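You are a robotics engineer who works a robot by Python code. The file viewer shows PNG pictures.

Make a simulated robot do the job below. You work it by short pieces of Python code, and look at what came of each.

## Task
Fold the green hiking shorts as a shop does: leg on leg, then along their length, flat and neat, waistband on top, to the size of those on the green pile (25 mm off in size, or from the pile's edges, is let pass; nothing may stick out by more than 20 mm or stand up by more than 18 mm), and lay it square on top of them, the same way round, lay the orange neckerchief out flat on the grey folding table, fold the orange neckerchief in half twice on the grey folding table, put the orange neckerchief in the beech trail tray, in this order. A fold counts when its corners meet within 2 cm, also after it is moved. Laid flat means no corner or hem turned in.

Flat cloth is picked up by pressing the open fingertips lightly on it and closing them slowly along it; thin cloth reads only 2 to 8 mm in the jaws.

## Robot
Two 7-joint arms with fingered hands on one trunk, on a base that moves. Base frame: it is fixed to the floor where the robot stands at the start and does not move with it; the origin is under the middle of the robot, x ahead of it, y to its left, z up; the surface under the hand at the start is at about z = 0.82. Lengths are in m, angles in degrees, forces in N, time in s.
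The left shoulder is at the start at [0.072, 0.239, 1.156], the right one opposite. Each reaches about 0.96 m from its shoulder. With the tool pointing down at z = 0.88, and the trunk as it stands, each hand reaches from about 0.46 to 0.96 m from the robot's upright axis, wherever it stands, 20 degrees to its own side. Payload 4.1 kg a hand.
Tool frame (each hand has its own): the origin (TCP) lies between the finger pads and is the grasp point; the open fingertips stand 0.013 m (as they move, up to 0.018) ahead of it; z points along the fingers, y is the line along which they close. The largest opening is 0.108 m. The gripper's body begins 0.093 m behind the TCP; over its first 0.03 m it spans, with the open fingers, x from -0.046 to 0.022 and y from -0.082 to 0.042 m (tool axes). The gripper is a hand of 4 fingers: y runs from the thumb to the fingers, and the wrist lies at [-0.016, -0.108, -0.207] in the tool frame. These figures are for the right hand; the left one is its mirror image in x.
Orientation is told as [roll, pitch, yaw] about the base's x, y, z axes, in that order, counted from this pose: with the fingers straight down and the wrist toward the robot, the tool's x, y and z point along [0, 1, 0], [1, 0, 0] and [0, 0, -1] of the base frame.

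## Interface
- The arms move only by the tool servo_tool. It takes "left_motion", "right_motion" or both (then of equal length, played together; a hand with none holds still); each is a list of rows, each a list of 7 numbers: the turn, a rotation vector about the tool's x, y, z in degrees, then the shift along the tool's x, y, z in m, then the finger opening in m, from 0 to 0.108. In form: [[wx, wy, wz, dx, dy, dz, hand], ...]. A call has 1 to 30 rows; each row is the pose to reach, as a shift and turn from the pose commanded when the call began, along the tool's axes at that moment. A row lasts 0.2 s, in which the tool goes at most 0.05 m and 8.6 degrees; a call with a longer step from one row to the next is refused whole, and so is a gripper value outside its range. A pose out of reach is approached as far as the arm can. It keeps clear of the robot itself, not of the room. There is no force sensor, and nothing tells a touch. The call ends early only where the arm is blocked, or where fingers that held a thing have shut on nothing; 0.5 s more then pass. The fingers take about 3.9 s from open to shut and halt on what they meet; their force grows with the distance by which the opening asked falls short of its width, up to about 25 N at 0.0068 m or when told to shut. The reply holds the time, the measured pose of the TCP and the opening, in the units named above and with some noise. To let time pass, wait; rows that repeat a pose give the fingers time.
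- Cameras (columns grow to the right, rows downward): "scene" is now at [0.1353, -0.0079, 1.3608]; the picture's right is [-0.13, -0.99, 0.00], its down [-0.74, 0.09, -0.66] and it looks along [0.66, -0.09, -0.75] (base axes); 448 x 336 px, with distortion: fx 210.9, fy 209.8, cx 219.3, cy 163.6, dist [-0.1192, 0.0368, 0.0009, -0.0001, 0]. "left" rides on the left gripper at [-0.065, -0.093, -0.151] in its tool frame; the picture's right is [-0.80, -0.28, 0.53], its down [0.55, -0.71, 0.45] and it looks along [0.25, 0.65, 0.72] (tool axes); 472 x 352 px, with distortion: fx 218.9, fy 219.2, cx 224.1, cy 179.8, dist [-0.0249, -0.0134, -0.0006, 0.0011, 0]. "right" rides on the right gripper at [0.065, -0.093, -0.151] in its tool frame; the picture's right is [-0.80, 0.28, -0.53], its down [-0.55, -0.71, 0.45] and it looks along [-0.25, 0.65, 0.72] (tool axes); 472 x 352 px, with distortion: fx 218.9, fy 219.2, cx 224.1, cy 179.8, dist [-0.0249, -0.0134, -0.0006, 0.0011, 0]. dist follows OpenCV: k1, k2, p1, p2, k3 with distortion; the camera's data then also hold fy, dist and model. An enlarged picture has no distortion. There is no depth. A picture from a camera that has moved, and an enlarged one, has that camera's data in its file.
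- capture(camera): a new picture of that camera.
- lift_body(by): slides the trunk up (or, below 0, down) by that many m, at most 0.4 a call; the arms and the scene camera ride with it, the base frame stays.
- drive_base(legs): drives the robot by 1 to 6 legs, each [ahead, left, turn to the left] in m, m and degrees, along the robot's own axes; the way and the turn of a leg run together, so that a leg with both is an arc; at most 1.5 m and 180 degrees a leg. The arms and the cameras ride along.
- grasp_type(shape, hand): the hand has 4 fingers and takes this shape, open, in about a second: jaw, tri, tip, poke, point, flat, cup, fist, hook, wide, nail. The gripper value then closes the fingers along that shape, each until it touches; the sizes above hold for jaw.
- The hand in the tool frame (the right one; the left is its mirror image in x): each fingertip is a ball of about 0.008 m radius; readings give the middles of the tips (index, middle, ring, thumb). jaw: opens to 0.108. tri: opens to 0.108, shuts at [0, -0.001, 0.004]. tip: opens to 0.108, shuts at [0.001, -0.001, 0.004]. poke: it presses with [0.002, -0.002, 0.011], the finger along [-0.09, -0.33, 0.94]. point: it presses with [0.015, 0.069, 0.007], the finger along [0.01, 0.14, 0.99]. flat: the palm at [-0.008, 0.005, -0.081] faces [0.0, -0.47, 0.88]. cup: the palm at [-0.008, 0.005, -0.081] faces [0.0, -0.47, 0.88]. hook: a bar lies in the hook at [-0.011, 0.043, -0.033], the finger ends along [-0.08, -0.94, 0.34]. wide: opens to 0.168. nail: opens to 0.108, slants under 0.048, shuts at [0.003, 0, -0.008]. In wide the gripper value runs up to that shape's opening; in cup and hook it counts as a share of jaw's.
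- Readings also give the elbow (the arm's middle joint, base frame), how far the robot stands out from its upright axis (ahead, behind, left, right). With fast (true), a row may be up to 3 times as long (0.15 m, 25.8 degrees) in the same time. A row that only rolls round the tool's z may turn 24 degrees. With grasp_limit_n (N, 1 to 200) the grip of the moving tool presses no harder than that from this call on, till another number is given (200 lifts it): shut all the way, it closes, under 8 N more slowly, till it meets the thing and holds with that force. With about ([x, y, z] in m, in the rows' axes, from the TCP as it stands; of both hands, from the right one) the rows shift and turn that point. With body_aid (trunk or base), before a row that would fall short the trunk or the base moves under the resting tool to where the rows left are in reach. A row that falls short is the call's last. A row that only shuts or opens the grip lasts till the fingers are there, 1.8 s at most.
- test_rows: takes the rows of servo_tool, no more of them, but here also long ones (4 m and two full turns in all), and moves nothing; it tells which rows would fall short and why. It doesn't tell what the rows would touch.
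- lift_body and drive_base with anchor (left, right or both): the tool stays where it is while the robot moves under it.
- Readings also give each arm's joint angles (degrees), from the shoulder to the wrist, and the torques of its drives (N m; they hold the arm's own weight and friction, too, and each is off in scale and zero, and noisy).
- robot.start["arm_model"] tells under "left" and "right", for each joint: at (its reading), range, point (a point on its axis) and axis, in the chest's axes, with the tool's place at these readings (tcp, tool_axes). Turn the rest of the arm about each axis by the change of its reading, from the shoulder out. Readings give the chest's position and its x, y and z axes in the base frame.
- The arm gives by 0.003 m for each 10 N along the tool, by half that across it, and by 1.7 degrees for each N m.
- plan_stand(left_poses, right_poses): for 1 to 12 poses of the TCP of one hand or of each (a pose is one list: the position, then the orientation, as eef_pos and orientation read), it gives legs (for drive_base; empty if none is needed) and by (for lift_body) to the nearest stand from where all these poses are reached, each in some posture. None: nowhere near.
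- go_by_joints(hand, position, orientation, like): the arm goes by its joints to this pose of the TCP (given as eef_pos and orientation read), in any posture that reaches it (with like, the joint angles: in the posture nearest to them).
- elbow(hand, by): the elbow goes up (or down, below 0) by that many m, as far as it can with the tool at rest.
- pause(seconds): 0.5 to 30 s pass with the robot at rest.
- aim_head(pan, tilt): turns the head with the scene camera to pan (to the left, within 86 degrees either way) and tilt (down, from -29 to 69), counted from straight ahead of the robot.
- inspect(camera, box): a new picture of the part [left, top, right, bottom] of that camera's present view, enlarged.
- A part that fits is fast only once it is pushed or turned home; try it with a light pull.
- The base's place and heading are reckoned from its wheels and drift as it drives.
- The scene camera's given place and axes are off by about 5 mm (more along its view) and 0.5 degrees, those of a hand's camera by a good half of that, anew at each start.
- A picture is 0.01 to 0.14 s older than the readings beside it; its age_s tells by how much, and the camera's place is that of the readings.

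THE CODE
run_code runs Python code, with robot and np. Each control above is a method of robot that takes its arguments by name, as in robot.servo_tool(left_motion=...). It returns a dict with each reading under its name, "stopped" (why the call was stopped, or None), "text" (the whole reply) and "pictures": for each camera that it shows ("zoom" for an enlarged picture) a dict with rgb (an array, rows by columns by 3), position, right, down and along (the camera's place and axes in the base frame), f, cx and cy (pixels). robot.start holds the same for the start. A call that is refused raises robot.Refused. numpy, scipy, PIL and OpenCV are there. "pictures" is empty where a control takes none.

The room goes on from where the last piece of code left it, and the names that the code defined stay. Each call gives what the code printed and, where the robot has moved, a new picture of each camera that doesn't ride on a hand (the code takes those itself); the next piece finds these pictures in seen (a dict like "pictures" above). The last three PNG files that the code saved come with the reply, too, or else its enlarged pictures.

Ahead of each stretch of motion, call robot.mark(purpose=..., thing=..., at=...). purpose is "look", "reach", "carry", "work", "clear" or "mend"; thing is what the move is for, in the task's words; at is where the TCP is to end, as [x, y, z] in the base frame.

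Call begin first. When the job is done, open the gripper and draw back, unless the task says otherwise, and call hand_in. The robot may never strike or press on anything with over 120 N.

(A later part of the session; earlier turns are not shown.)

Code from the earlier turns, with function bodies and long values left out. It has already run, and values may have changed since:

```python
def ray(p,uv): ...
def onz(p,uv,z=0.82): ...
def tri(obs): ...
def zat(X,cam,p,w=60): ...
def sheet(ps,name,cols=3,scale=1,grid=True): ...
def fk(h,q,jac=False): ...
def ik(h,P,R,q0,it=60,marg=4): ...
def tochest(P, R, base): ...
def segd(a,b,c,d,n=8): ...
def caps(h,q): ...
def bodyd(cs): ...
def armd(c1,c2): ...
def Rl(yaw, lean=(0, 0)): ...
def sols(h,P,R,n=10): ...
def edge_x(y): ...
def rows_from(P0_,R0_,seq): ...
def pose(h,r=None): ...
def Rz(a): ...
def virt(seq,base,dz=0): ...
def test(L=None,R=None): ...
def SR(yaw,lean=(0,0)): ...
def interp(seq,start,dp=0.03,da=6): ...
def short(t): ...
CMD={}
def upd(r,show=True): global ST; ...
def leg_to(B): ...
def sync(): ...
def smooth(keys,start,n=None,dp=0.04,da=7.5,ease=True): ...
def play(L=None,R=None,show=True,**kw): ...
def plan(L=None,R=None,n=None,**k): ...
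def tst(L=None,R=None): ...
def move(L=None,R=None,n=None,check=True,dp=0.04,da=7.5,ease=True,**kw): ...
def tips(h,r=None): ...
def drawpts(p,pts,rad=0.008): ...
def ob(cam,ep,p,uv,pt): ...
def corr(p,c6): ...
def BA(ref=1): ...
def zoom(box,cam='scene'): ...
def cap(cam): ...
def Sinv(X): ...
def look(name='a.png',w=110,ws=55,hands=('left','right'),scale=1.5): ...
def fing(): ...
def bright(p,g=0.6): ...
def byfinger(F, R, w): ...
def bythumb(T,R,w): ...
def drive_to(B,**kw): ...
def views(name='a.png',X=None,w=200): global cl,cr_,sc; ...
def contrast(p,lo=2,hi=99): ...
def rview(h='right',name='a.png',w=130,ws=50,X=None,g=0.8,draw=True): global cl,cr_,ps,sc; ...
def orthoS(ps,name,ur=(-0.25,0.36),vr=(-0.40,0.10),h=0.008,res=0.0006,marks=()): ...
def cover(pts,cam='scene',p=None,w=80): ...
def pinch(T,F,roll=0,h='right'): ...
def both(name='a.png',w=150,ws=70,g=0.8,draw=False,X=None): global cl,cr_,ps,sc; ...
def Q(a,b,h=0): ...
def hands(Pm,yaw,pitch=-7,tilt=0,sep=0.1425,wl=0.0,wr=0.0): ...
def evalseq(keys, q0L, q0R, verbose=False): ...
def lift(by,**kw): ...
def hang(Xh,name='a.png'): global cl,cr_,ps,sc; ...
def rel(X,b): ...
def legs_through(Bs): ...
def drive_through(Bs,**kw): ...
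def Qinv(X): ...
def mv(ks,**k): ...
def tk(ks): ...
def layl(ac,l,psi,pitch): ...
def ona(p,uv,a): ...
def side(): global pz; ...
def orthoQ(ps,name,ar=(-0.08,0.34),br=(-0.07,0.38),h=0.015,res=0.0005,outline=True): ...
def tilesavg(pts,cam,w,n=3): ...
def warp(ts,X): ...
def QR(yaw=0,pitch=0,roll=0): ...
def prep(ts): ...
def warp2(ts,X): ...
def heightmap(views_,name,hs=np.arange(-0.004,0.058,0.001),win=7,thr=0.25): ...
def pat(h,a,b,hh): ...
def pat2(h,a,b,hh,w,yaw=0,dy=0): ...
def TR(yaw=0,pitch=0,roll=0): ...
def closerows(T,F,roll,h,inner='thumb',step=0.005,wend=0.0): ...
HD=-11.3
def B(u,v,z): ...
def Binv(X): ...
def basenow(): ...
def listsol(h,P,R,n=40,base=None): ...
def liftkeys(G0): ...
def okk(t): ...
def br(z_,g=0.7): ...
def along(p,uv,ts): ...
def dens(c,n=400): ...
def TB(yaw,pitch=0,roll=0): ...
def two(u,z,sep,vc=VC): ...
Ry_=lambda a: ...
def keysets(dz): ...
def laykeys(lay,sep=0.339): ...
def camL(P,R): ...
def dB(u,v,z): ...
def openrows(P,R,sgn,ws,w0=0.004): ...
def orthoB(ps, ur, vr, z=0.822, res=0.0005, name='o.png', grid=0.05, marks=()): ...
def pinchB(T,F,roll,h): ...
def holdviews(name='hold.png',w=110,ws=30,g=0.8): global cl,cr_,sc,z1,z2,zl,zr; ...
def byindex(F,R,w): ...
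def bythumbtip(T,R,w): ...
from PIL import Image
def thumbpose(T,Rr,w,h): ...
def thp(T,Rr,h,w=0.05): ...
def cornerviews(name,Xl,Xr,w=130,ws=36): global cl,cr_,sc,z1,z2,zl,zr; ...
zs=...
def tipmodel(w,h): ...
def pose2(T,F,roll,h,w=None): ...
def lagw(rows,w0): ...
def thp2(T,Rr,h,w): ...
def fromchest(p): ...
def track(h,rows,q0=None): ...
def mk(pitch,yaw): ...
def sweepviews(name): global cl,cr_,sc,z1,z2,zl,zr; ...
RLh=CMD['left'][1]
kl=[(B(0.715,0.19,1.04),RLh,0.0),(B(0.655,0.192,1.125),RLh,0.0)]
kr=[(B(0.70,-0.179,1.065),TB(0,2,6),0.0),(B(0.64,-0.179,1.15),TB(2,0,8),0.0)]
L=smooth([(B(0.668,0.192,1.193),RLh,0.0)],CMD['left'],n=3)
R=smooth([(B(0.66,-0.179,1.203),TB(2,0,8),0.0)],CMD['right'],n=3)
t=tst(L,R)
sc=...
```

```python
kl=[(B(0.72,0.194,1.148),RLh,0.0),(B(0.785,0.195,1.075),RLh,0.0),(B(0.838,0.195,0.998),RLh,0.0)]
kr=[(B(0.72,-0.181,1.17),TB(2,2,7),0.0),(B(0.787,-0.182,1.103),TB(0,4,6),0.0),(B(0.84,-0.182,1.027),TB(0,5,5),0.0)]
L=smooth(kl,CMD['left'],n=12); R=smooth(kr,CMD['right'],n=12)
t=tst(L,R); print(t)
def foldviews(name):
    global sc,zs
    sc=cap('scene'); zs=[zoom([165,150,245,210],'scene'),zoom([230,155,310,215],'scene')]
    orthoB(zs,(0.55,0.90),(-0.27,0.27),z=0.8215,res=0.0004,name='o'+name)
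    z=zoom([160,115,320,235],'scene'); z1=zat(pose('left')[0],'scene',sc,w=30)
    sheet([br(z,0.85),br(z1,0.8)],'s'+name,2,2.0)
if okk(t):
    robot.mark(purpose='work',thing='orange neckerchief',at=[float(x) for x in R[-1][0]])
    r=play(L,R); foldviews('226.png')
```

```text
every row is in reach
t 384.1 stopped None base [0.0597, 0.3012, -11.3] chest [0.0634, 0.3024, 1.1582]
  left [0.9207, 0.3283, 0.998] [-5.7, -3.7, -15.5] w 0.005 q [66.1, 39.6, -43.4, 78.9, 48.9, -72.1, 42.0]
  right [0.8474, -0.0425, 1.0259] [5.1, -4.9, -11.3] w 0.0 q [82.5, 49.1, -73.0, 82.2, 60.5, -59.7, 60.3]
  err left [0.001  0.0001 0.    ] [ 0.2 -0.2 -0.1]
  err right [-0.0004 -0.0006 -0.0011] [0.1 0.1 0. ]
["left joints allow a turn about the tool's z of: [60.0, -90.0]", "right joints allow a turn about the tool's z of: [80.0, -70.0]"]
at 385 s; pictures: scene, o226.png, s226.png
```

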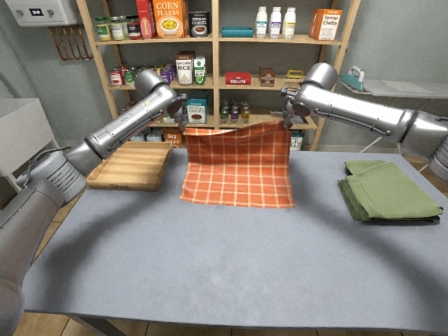

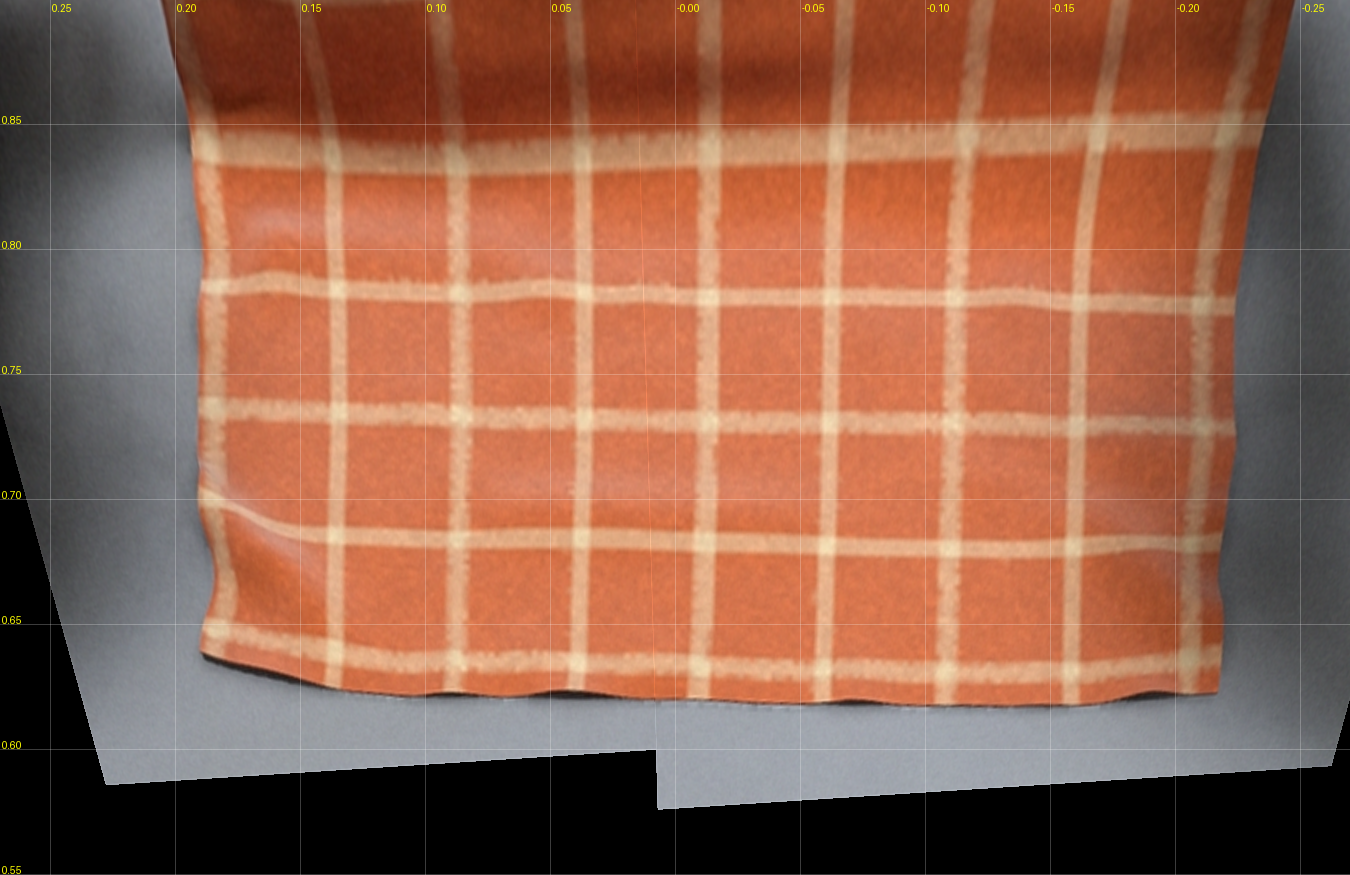

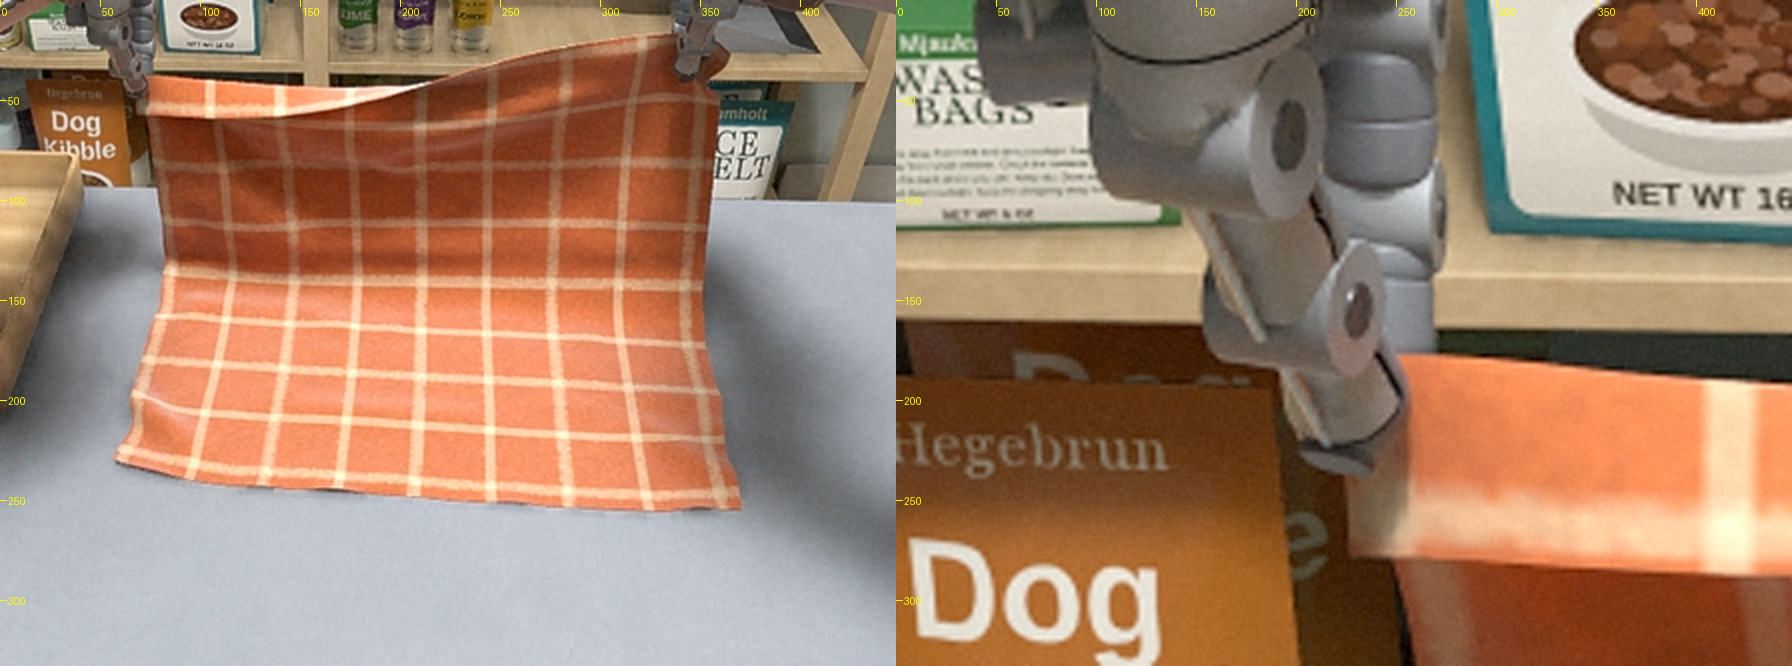

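```python
zq=zoom([160,115,320,235],'scene')
def onu(p,uv,u):
    d=Rz(-HD)@ray(p,np.array(uv,float)); o=Binv(np.array(p['position'])); return o+d*(u-o[0])/d[0]
for nm,uv,u in (('L308',(81,83),0.842),('L259',(84,110),0.84),('R355',(347,49),0.84),('R308',(347,80),0.84),('R259',(346,114),0.838),('M308',(210,84),0.835),('M259',(210,112),0.835)):
    print(nm,onu(zq,uv,u).round(4))
print(Binv(tips('left')[0]),Binv(tips('right')[0]))
sheet([br(zq,0.8)],'s227.png',1,3.2)
```

```text
L308 [0.842  0.1852 0.9207]
L259 [0.84   0.1848 0.8722]
R355 [ 0.84   -0.1936  0.9934]
R308 [ 0.84   -0.2034  0.943 ]
R259 [ 0.838  -0.213   0.8844]
M308 [ 0.835  -0.0076  0.9314]
M259 [ 0.835  -0.01    0.8809]
[0.8471 0.1919 0.995 ] [ 0.8451 -0.1804  1.022 ]
at 385 s; pictures: s227.png
```

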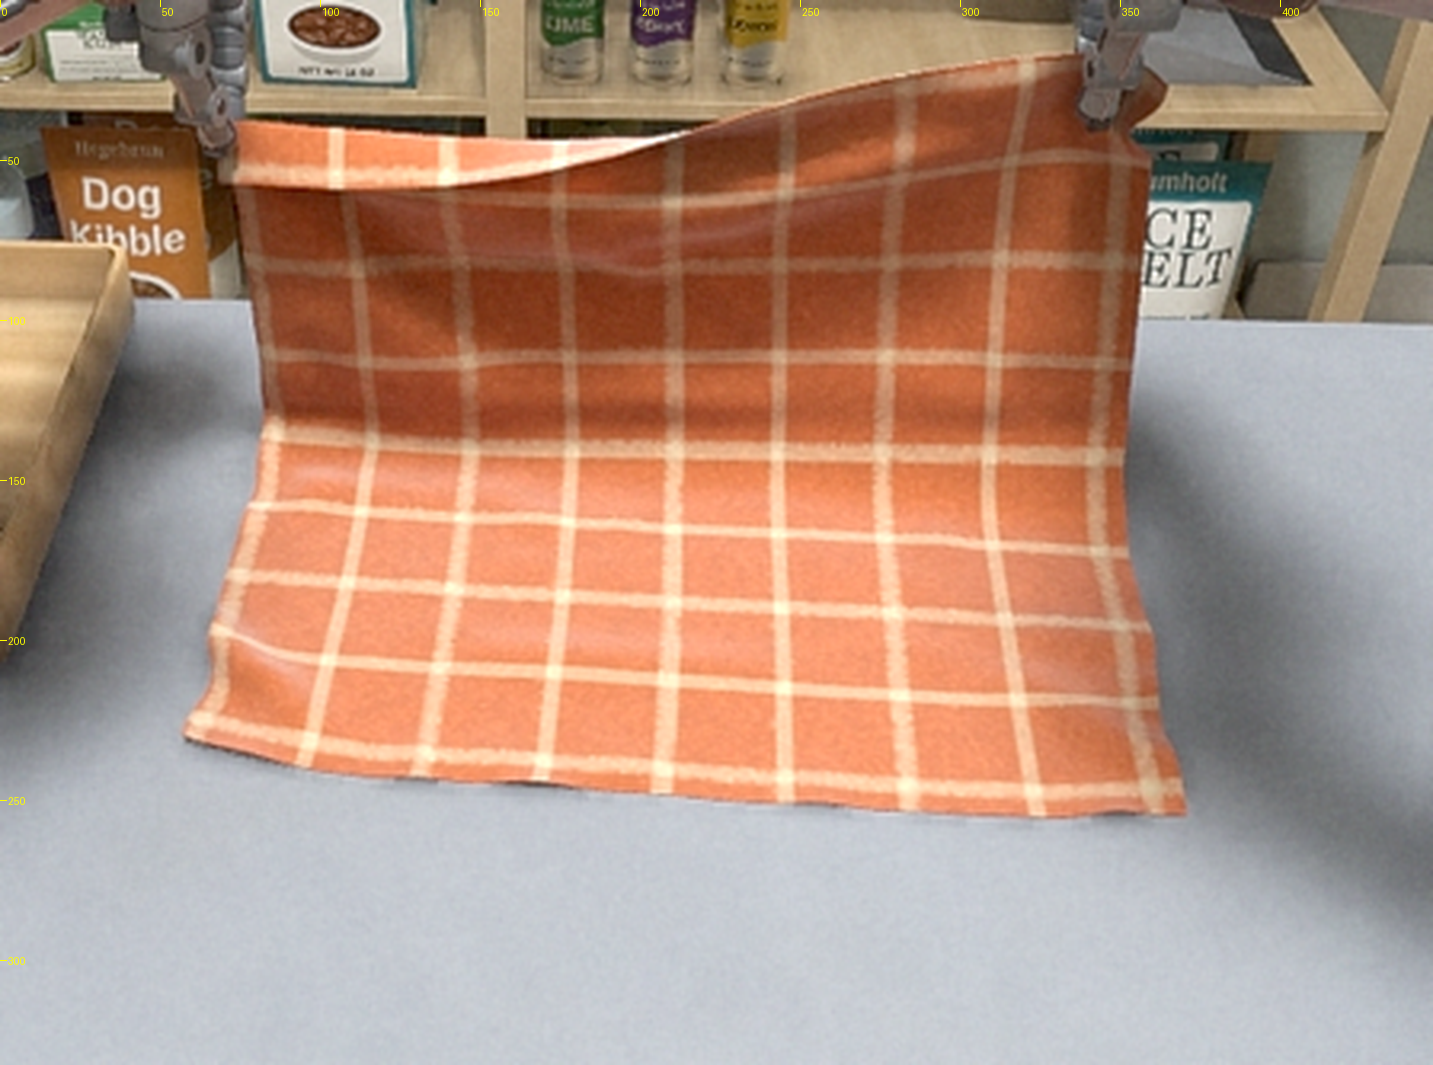

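```python
uhL,uhR=0.626,0.617
def flipkeys(xs,cc=0.020,ccR=None,vL=0.188,vR=-0.190):
    ccR=cc if ccR is None else ccR
    kl=[(B(uhL+x-0.001,vL+0.02*(0.2-x),0.826+x-0.038+cc+0.0008),RLh,0.0) for x in xs]
    kr=[(B(uhR+x+0.001,vR+0.02*(0.2-x),0.826+x-0.026+ccR+0.0008),TB(0,5,5),0.0) for x in xs]
    return kl,kr
kl,kr=flipkeys((0.2,0.15,0.095))
L=smooth(kl,CMD['left'],n=12); R=smooth(kr,CMD['right'],n=12)
t=tst(L,R); print(t)
if okk(t):
    robot.mark(purpose='work',thing='orange neckerchief',at=[float(x) for x in R[-1][0]])
    r=play(L,R); foldviews('228.png')
    cl=cap('left'); cr_=cap('right'); sheet([br(cl,0.85),br(cr_,0.85)],'h228.png',2,1.9)
```

```text
every row is in reach
t 387.6 stopped None base [0.0597, 0.3012, -11.3] chest [0.0626, 0.3024, 1.1597]
  left [0.8045, 0.346, 0.9028] [-5.7, -3.7, -15.5] w 0.005 q [47.8, 45.6, -44.1, 105.9, 37.3, -74.2, 56.1]
  right [0.7205, -0.0232, 0.9152] [5.1, -4.6, -11.5] w 0.0 q [67.7, 59.4, -75.6, 110.7, 40.4, -61.6, 81.5]
  err left [ 0.0015 -0.0005 -0.001 ] [ 0.2 -0.2 -0.1]
  err right [-0.0016 -0.0004 -0.0006] [ 0.2  0.4 -0.2]
["left joints allow a turn about the tool's z of: [150.0, -120.0]", "right joints allow a turn about the tool's z of: [110.0, -40.0]"]
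at 388 s; pictures: scene, o228.png, s228.png, h228.png
```

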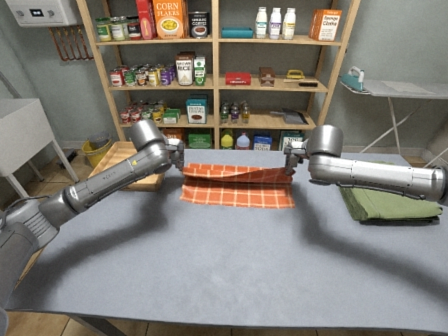

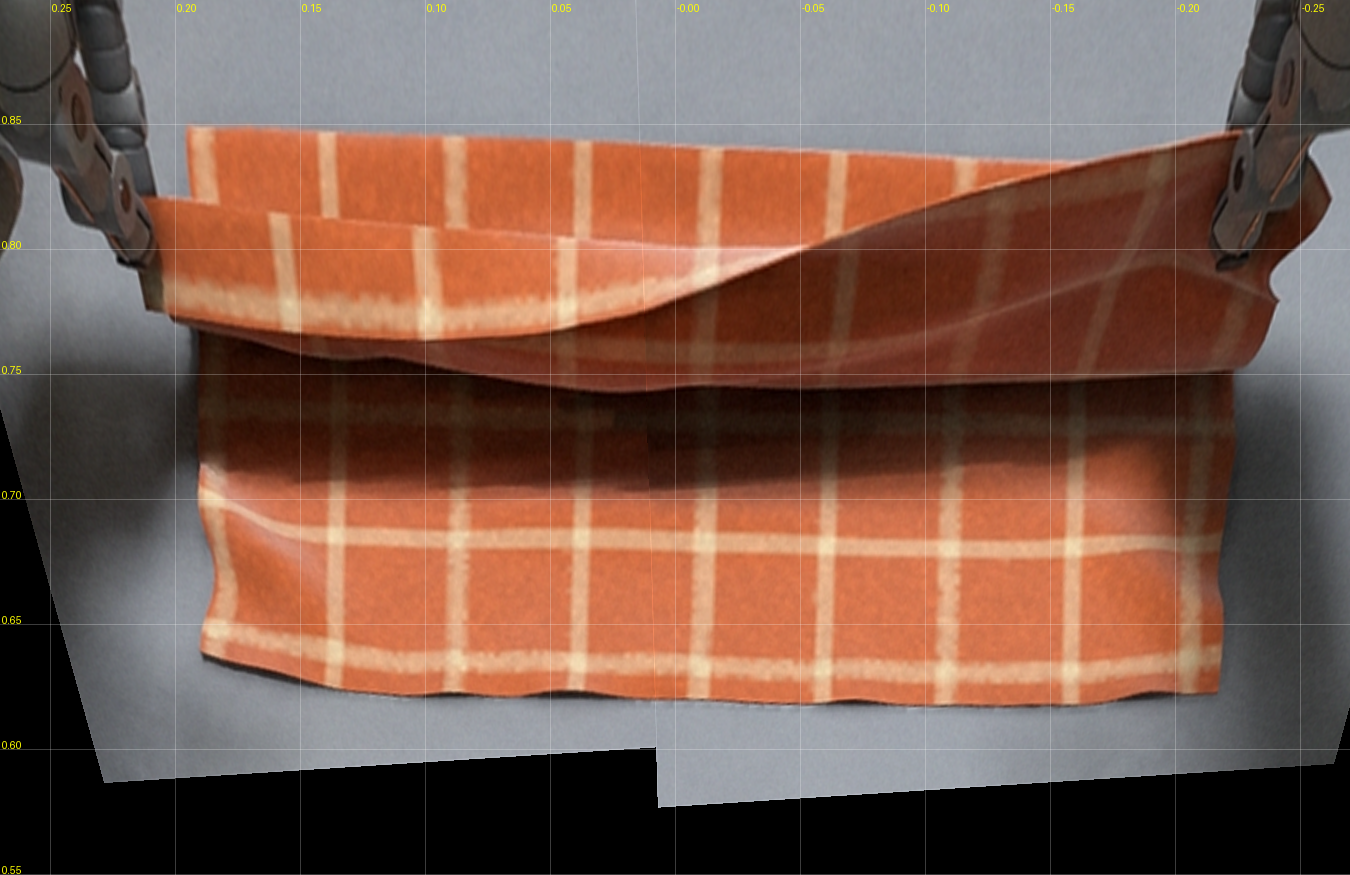

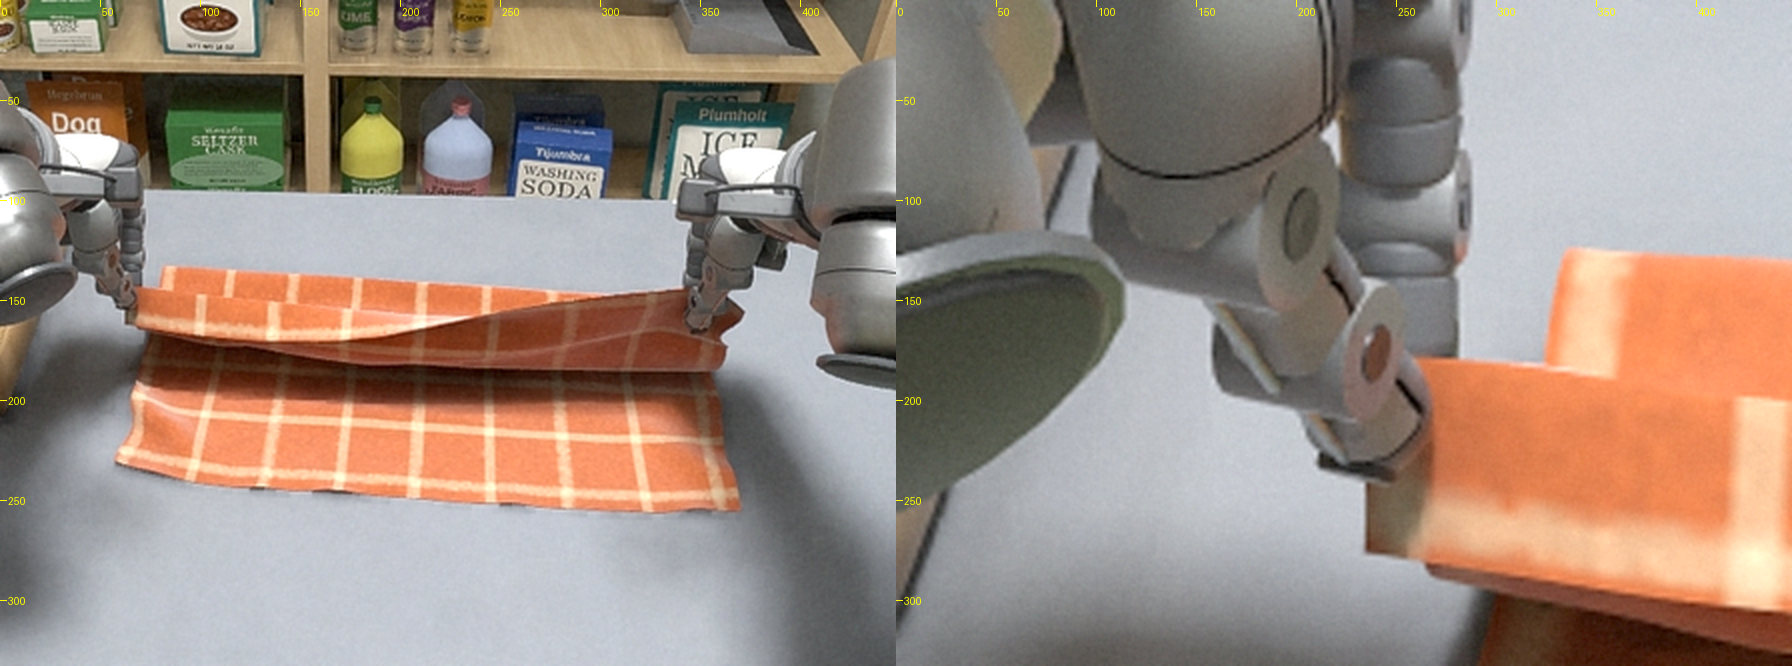

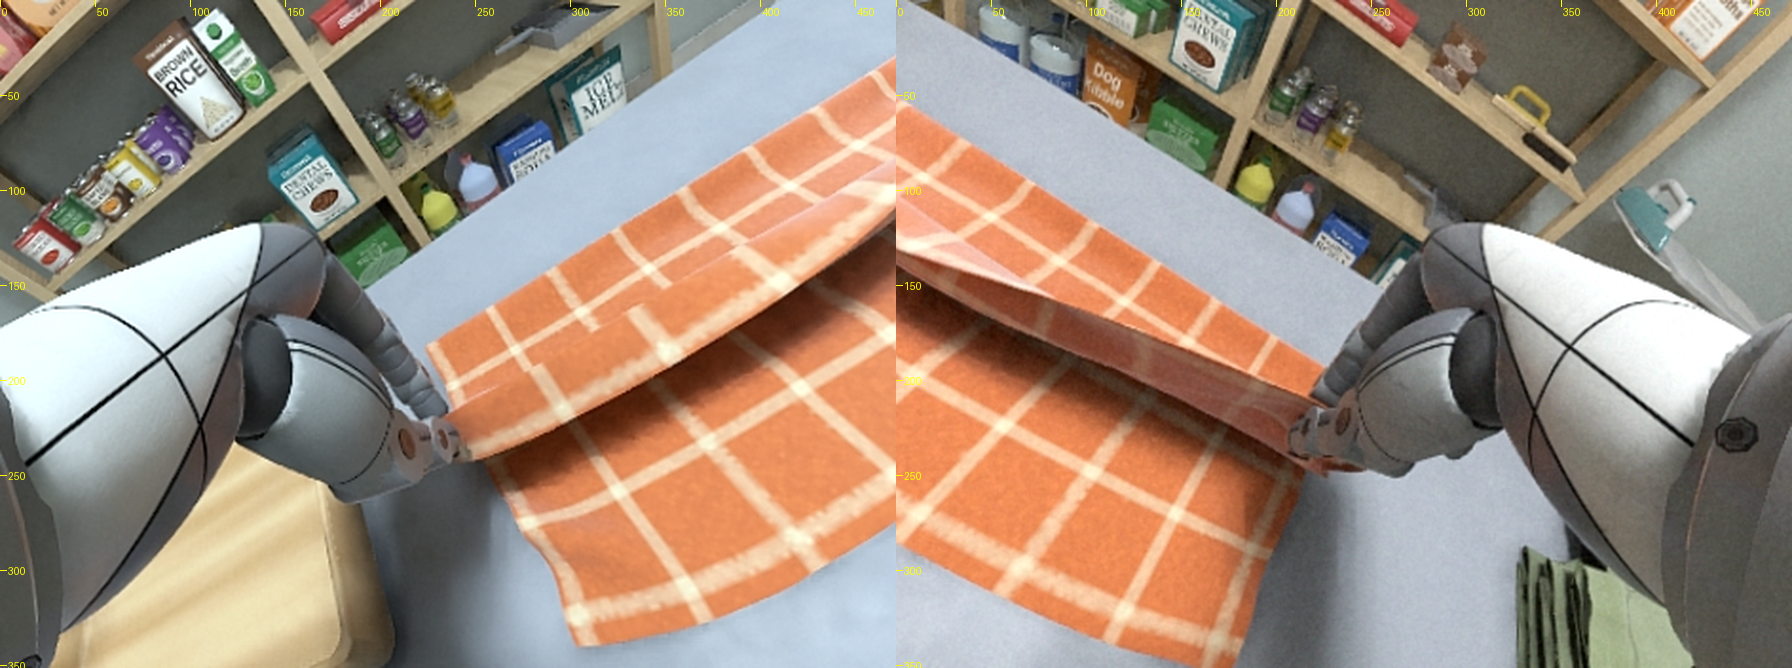

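```python
def refine(p,uv,r=4):
    g=p['rgb'].astype(float); y=g[...,1]+g[...,2]; from scipy.ndimage import gaussian_filter
    y=gaussian_filter(y,1.0); u,v=uv
    for _ in range(3):
        u0,v0=int(round(u)),int(round(v)); sub=y[v0-r:v0+r+1,u0-r:u0+r+1]; w=np.clip(sub-(sub.min()+0.75*(sub.max()-sub.min())),0,None)
        vv,uu=np.mgrid[v0-r:v0+r+1,u0-r:u0+r+1]; u,v=(w*uu).sum()/w.sum(),(w*vv).sum()/w.sum()
    return np.array([u,v])
uh=lambda v:0.6205+0.024*v
for a,b in (((305,165),(12,93)),((342,142),(48,114)),((378,120),(83,136)),((416,97),(121,158)),((453,75),(155,179))):
    X,e=tri([(cl,refine(cl,a)),(cr_,refine(cr_,b))]); Xb=Binv(X); print(Xb.round(4),e,'x',round(Xb[0]-uh(Xb[1]),4))
# lower layer's crossings for reference (62 and 13 stripes)
for a,b in (((326,259),None),((373,232),None),((421,204),None),((469,177),None)):
    print('lower62 L',Binv(onz(cl,refine(cl,a,3) if a[0]<465 else np.array(a),0.8215)).round(4))
for b in ((57,223),(103,248),(147,269)): print('lower62 R',Binv(onz(cr_,refine(cr_,b),0.8215)).round(4))
for a in ((238,203),(271,184),(305,165),(342,142)): print('top259 L',[Binv(onz(cl,refine(cl,a,3),z)).round(4) for z in (0.824,0.829)])
for b in ((121,158),(155,179),(186,197)): print('top259 R',[Binv(onz(cr_,refine(cr_,b,3),z)).round(4) for z in (0.824,0.829)])
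```

```text
[0.7913 0.0873 0.8236] [array([-0.1, -0.2]), array([-0.1,  0.2])] x 0.1687
[0.7904 0.0379 0.8251] [array([-0.1, -0.2]), array([-0.1,  0.2])] x 0.169
[ 0.7881 -0.0123  0.8237] [array([-0.2, -0.3]), array([-0.2,  0.2])] x 0.1679
[ 0.7861 -0.0612  0.8233] [array([-0.2, -0.2]), array([-0.1,  0.2])] x 0.167
[ 0.7835 -0.111   0.8231] [array([-0.2, -0.3]), array([-0.2,  0.3])] x 0.1657
lower62 L [0.6854 0.1356 0.8215]
lower62 L [0.6837 0.0867 0.8215]
lower62 L [0.6836 0.0368 0.8215]
lower62 L [ 0.6809 -0.0111  0.8215]
lower62 R [ 0.6816 -0.0592  0.8215]
lower62 R [ 0.6807 -0.1086  0.8215]
lower62 R [ 0.6805 -0.1576  0.8215]
top259 L [array([0.7963, 0.1849, 0.824 ]), array([0.7924, 0.1841, 0.829 ])]
top259 L [array([0.7933, 0.1368, 0.824 ]), array([0.7894, 0.137 , 0.829 ])]
top259 L [array([0.7908, 0.0876, 0.824 ]), array([0.7869, 0.0889, 0.829 ])]
top259 L [array([0.791 , 0.0373, 0.824 ]), array([0.7872, 0.0397, 0.829 ])]
top259 R [array([ 0.786 , -0.0614,  0.824 ]), array([ 0.7822, -0.063 ,  0.829 ])]
top259 R [array([ 0.7833, -0.1111,  0.824 ]), array([ 0.7796, -0.1117,  0.829 ])]
top259 R [array([ 0.7923, -0.1605,  0.824 ]), array([ 0.7884, -0.16  ,  0.829 ])]
at 388 s; pictures: none, as the robot has not moved
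```

```python
k1l,k1r=flipkeys((0.14,),0.024,0.024); k2l,k2r=flipkeys((0.182,),0.040,0.037); k3l,k3r=flipkeys((0.14,0.085),0.040,0.037)
L=smooth(k1l+k2l,CMD['left'],n=7); R=smooth(k1r+k2r,CMD['right'],n=7)
L+=smooth(k3l,L[-1],n=10); R+=smooth(k3r,R[-1],n=10)
t=tst(L,R); print(t)
def register():
    global cl,cr_
    cl=cap('left'); cr_=cap('right')
    orthoB([cl],(0.59,0.86),(-0.08,0.22),z=0.8235,res=0.0004,name='tmpL.png',grid=0.02); orthoB([cr_],(0.59,0.86),(-0.25,0.05),z=0.8235,res=0.0004,name='tmpR.png',grid=0.02)
    a=Image.open('tmpL.png'); b=Image.open('tmpR.png'); im=Image.new('RGB',(a.width+b.width,a.height)); im.paste(a,(0,0)); im.paste(b,(a.width,0)); return im
if okk(t):
    robot.mark(purpose='work',thing='orange neckerchief',at=[float(x) for x in R[-1][0]])
    r=play(L,R); im=register(); foldviews('229.png'); im.save('r229.png')
```

```text
every row is in reach
t 391.6 stopped None base [0.0597, 0.3012, -11.3] chest [0.0625, 0.3025, 1.1591]
  left [0.7945, 0.3485, 0.9129] [-5.7, -3.8, -15.5] w 0.005 q [47.6, 46.5, -43.3, 108.6, 37.8, -76.1, 56.9]
  right [0.7111, -0.0212, 0.9219] [5.1, -4.9, -11.4] w 0.0 q [67.9, 60.6, -75.7, 113.2, 40.1, -62.4, 82.6]
  err left [ 0.0013 -0.0002 -0.0009] [ 0.1 -0.3 -0.1]
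  err right [-0.0012 -0.0006 -0.0009] [ 0.1  0.1 -0.1]
["left joints allow a turn about the tool's z of: [210.0, -120.0]", "right joints allow a turn about the tool's z of: [110.0, -50.0]"]
at 392 s; pictures: scene, o229.png, s229.png, r229.png
```

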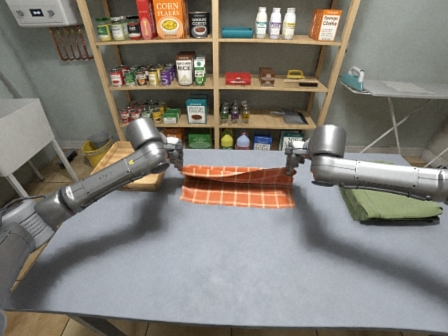

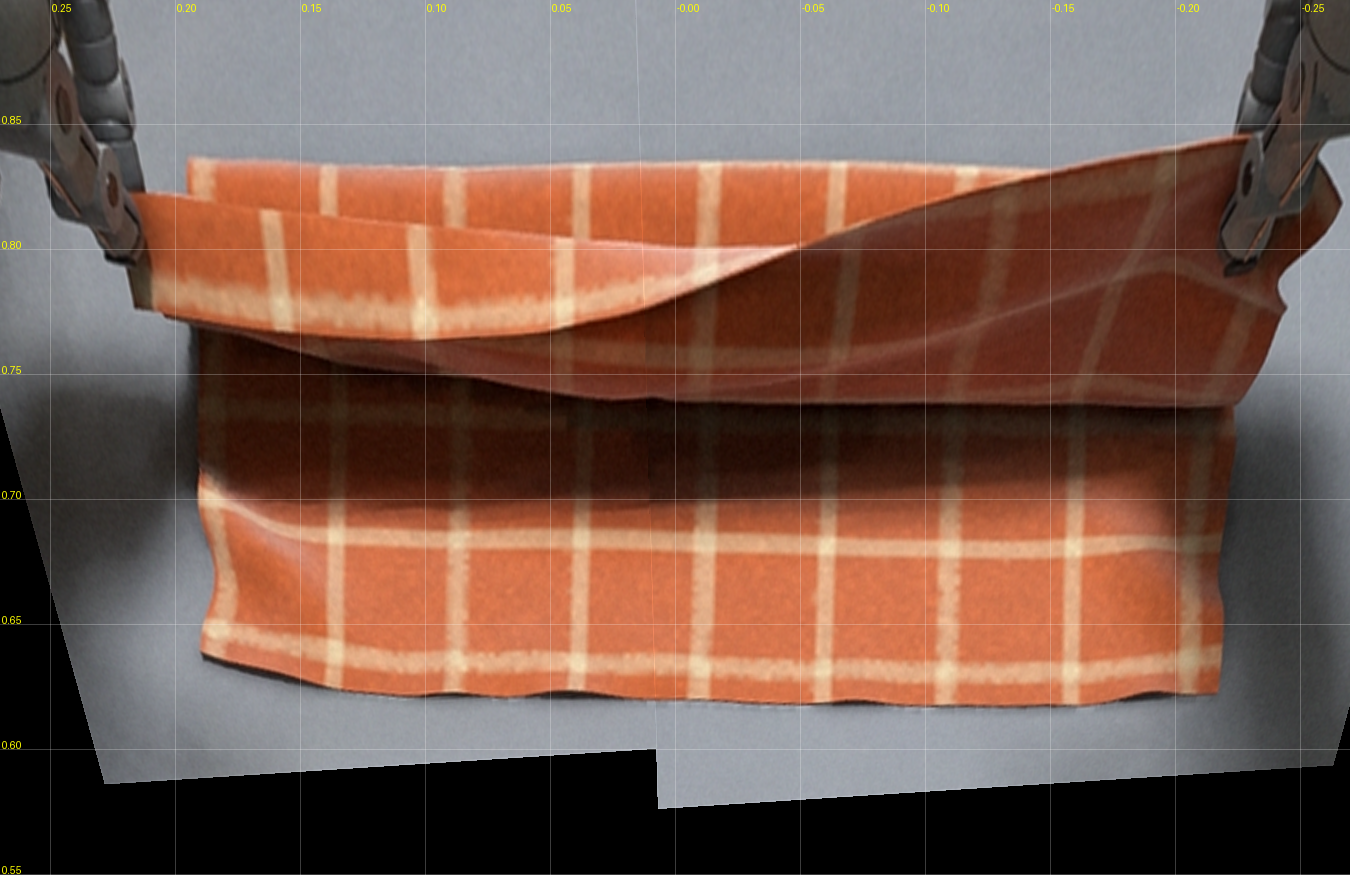

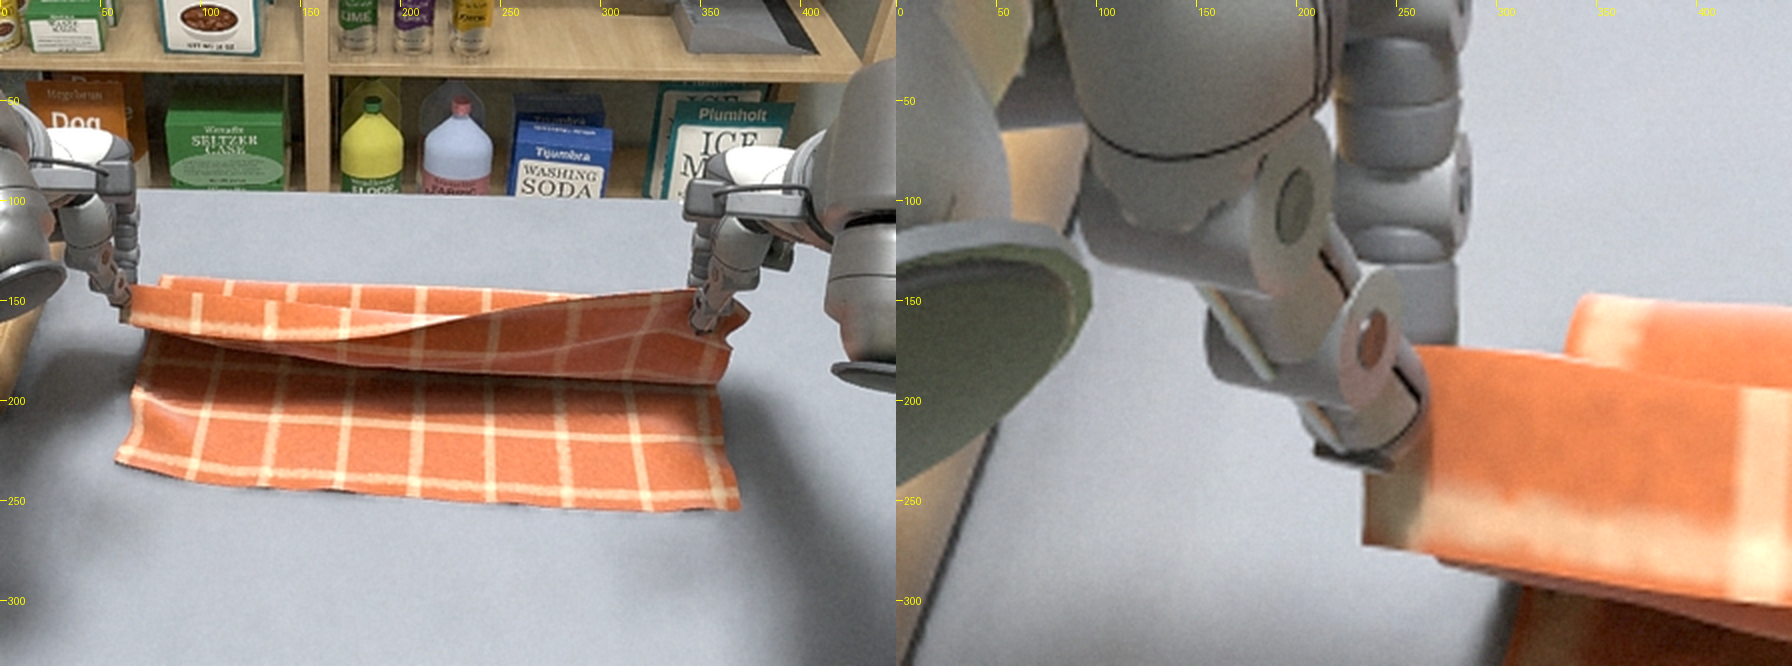

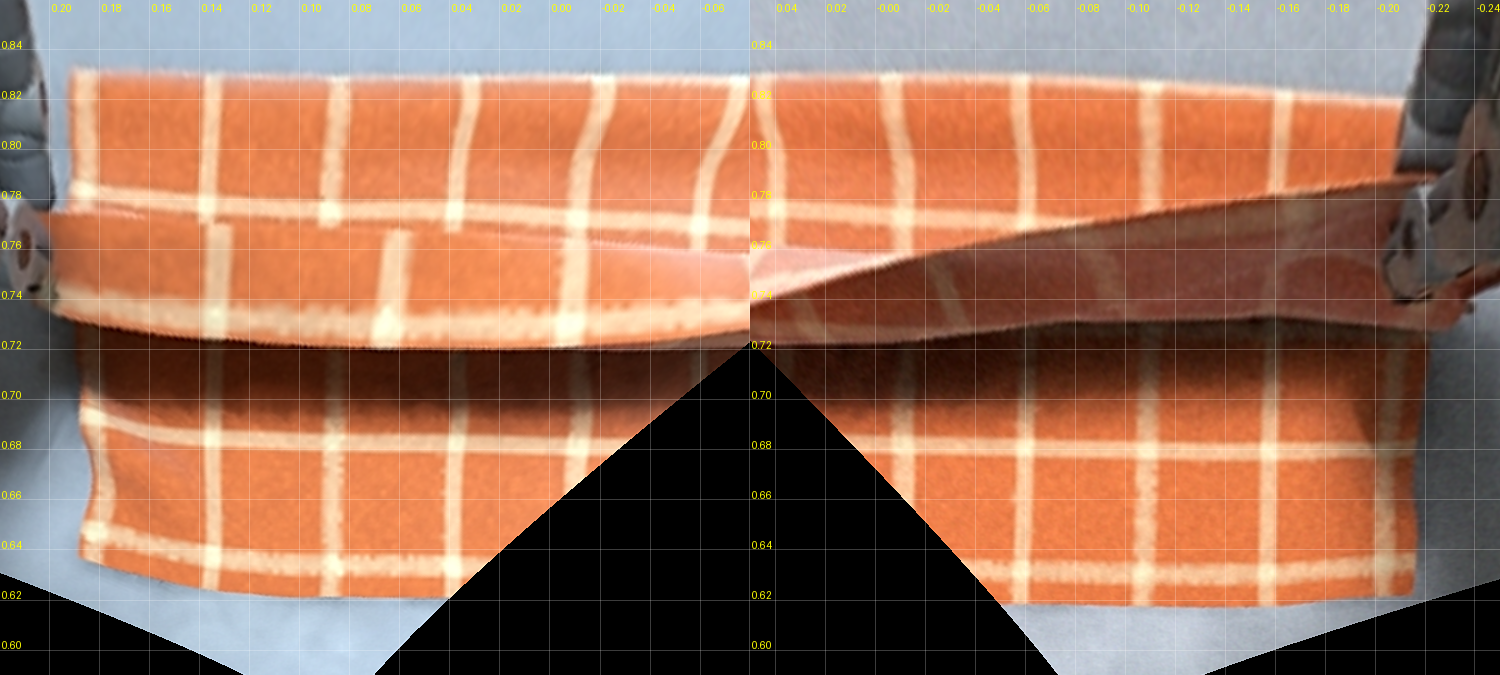

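```python
RLa=lambda p:TB(-4,p,-6)
kl=[(B(uhL+0.072-0.001,0.190,0.826+0.060),RLa(-10),0.0),(B(uhL+0.057-0.001,0.1895,0.826+0.036),RLa(-24),0.0),(B(uhL+0.047-0.001,0.189,0.8435),RLa(-28),0.0)]
kr=[(B(uhR+0.066+0.001,-0.188,0.826+0.066),TB(-3,16,4),0.0),(B(uhR+0.045+0.001,-0.1885,0.826+0.039),TB(-6,28,2),0.0),(B(uhR+0.030+0.001,-0.189,0.8445),TB(-8,33,0),0.0)]
L=smooth(kl,CMD['left'],n=10); R=smooth(kr,CMD['right'],n=10)
print([(int(x[0][5]),round(x[1],3)) for x in track('right',R)][-1])
t=tst(L,R); print(t)
if okk(t):
    robot.mark(purpose='work',thing='orange neckerchief',at=[float(x) for x in R[-1][0]])
    r=play(L,R); im=register(); foldviews('230.png'); cornerviews('h230.png',B(0.655,0.165,0.83),B(0.635,-0.185,0.83),w=170,ws=45)
```

```text
(-81, np.float64(0.849))
every row is in reach
t 394.3 stopped None base [0.0597, 0.3012, -11.3] chest [0.0626, 0.3024, 1.159]
  left [0.7576, 0.3542, 0.8427] [-6.0, 27.8, -15.5] w 0.0056 q [54.8, 40.9, -46.9, 90.9, 63.4, -90.2, 49.6]
  right [0.6569, -0.0119, 0.8437] [0.0, -32.7, -19.5] w 0.0 q [47.3, 52.8, -81.4, 117.4, -16.4, -81.2, 104.6]
  err left [ 0.0019 -0.0007 -0.0008] [-0.1 -0.2 -0.2]
  err right [-0.0012 -0.0008 -0.0008] [ 0.1  0.3 -0.2]
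["left joints allow a turn about the tool's z of: [90.0, -100.0]", "right joints allow a turn about the tool's z of: [100.0, -360.0]"]
at 394 s; pictures: scene, o230.png, s230.png, h230.png
```

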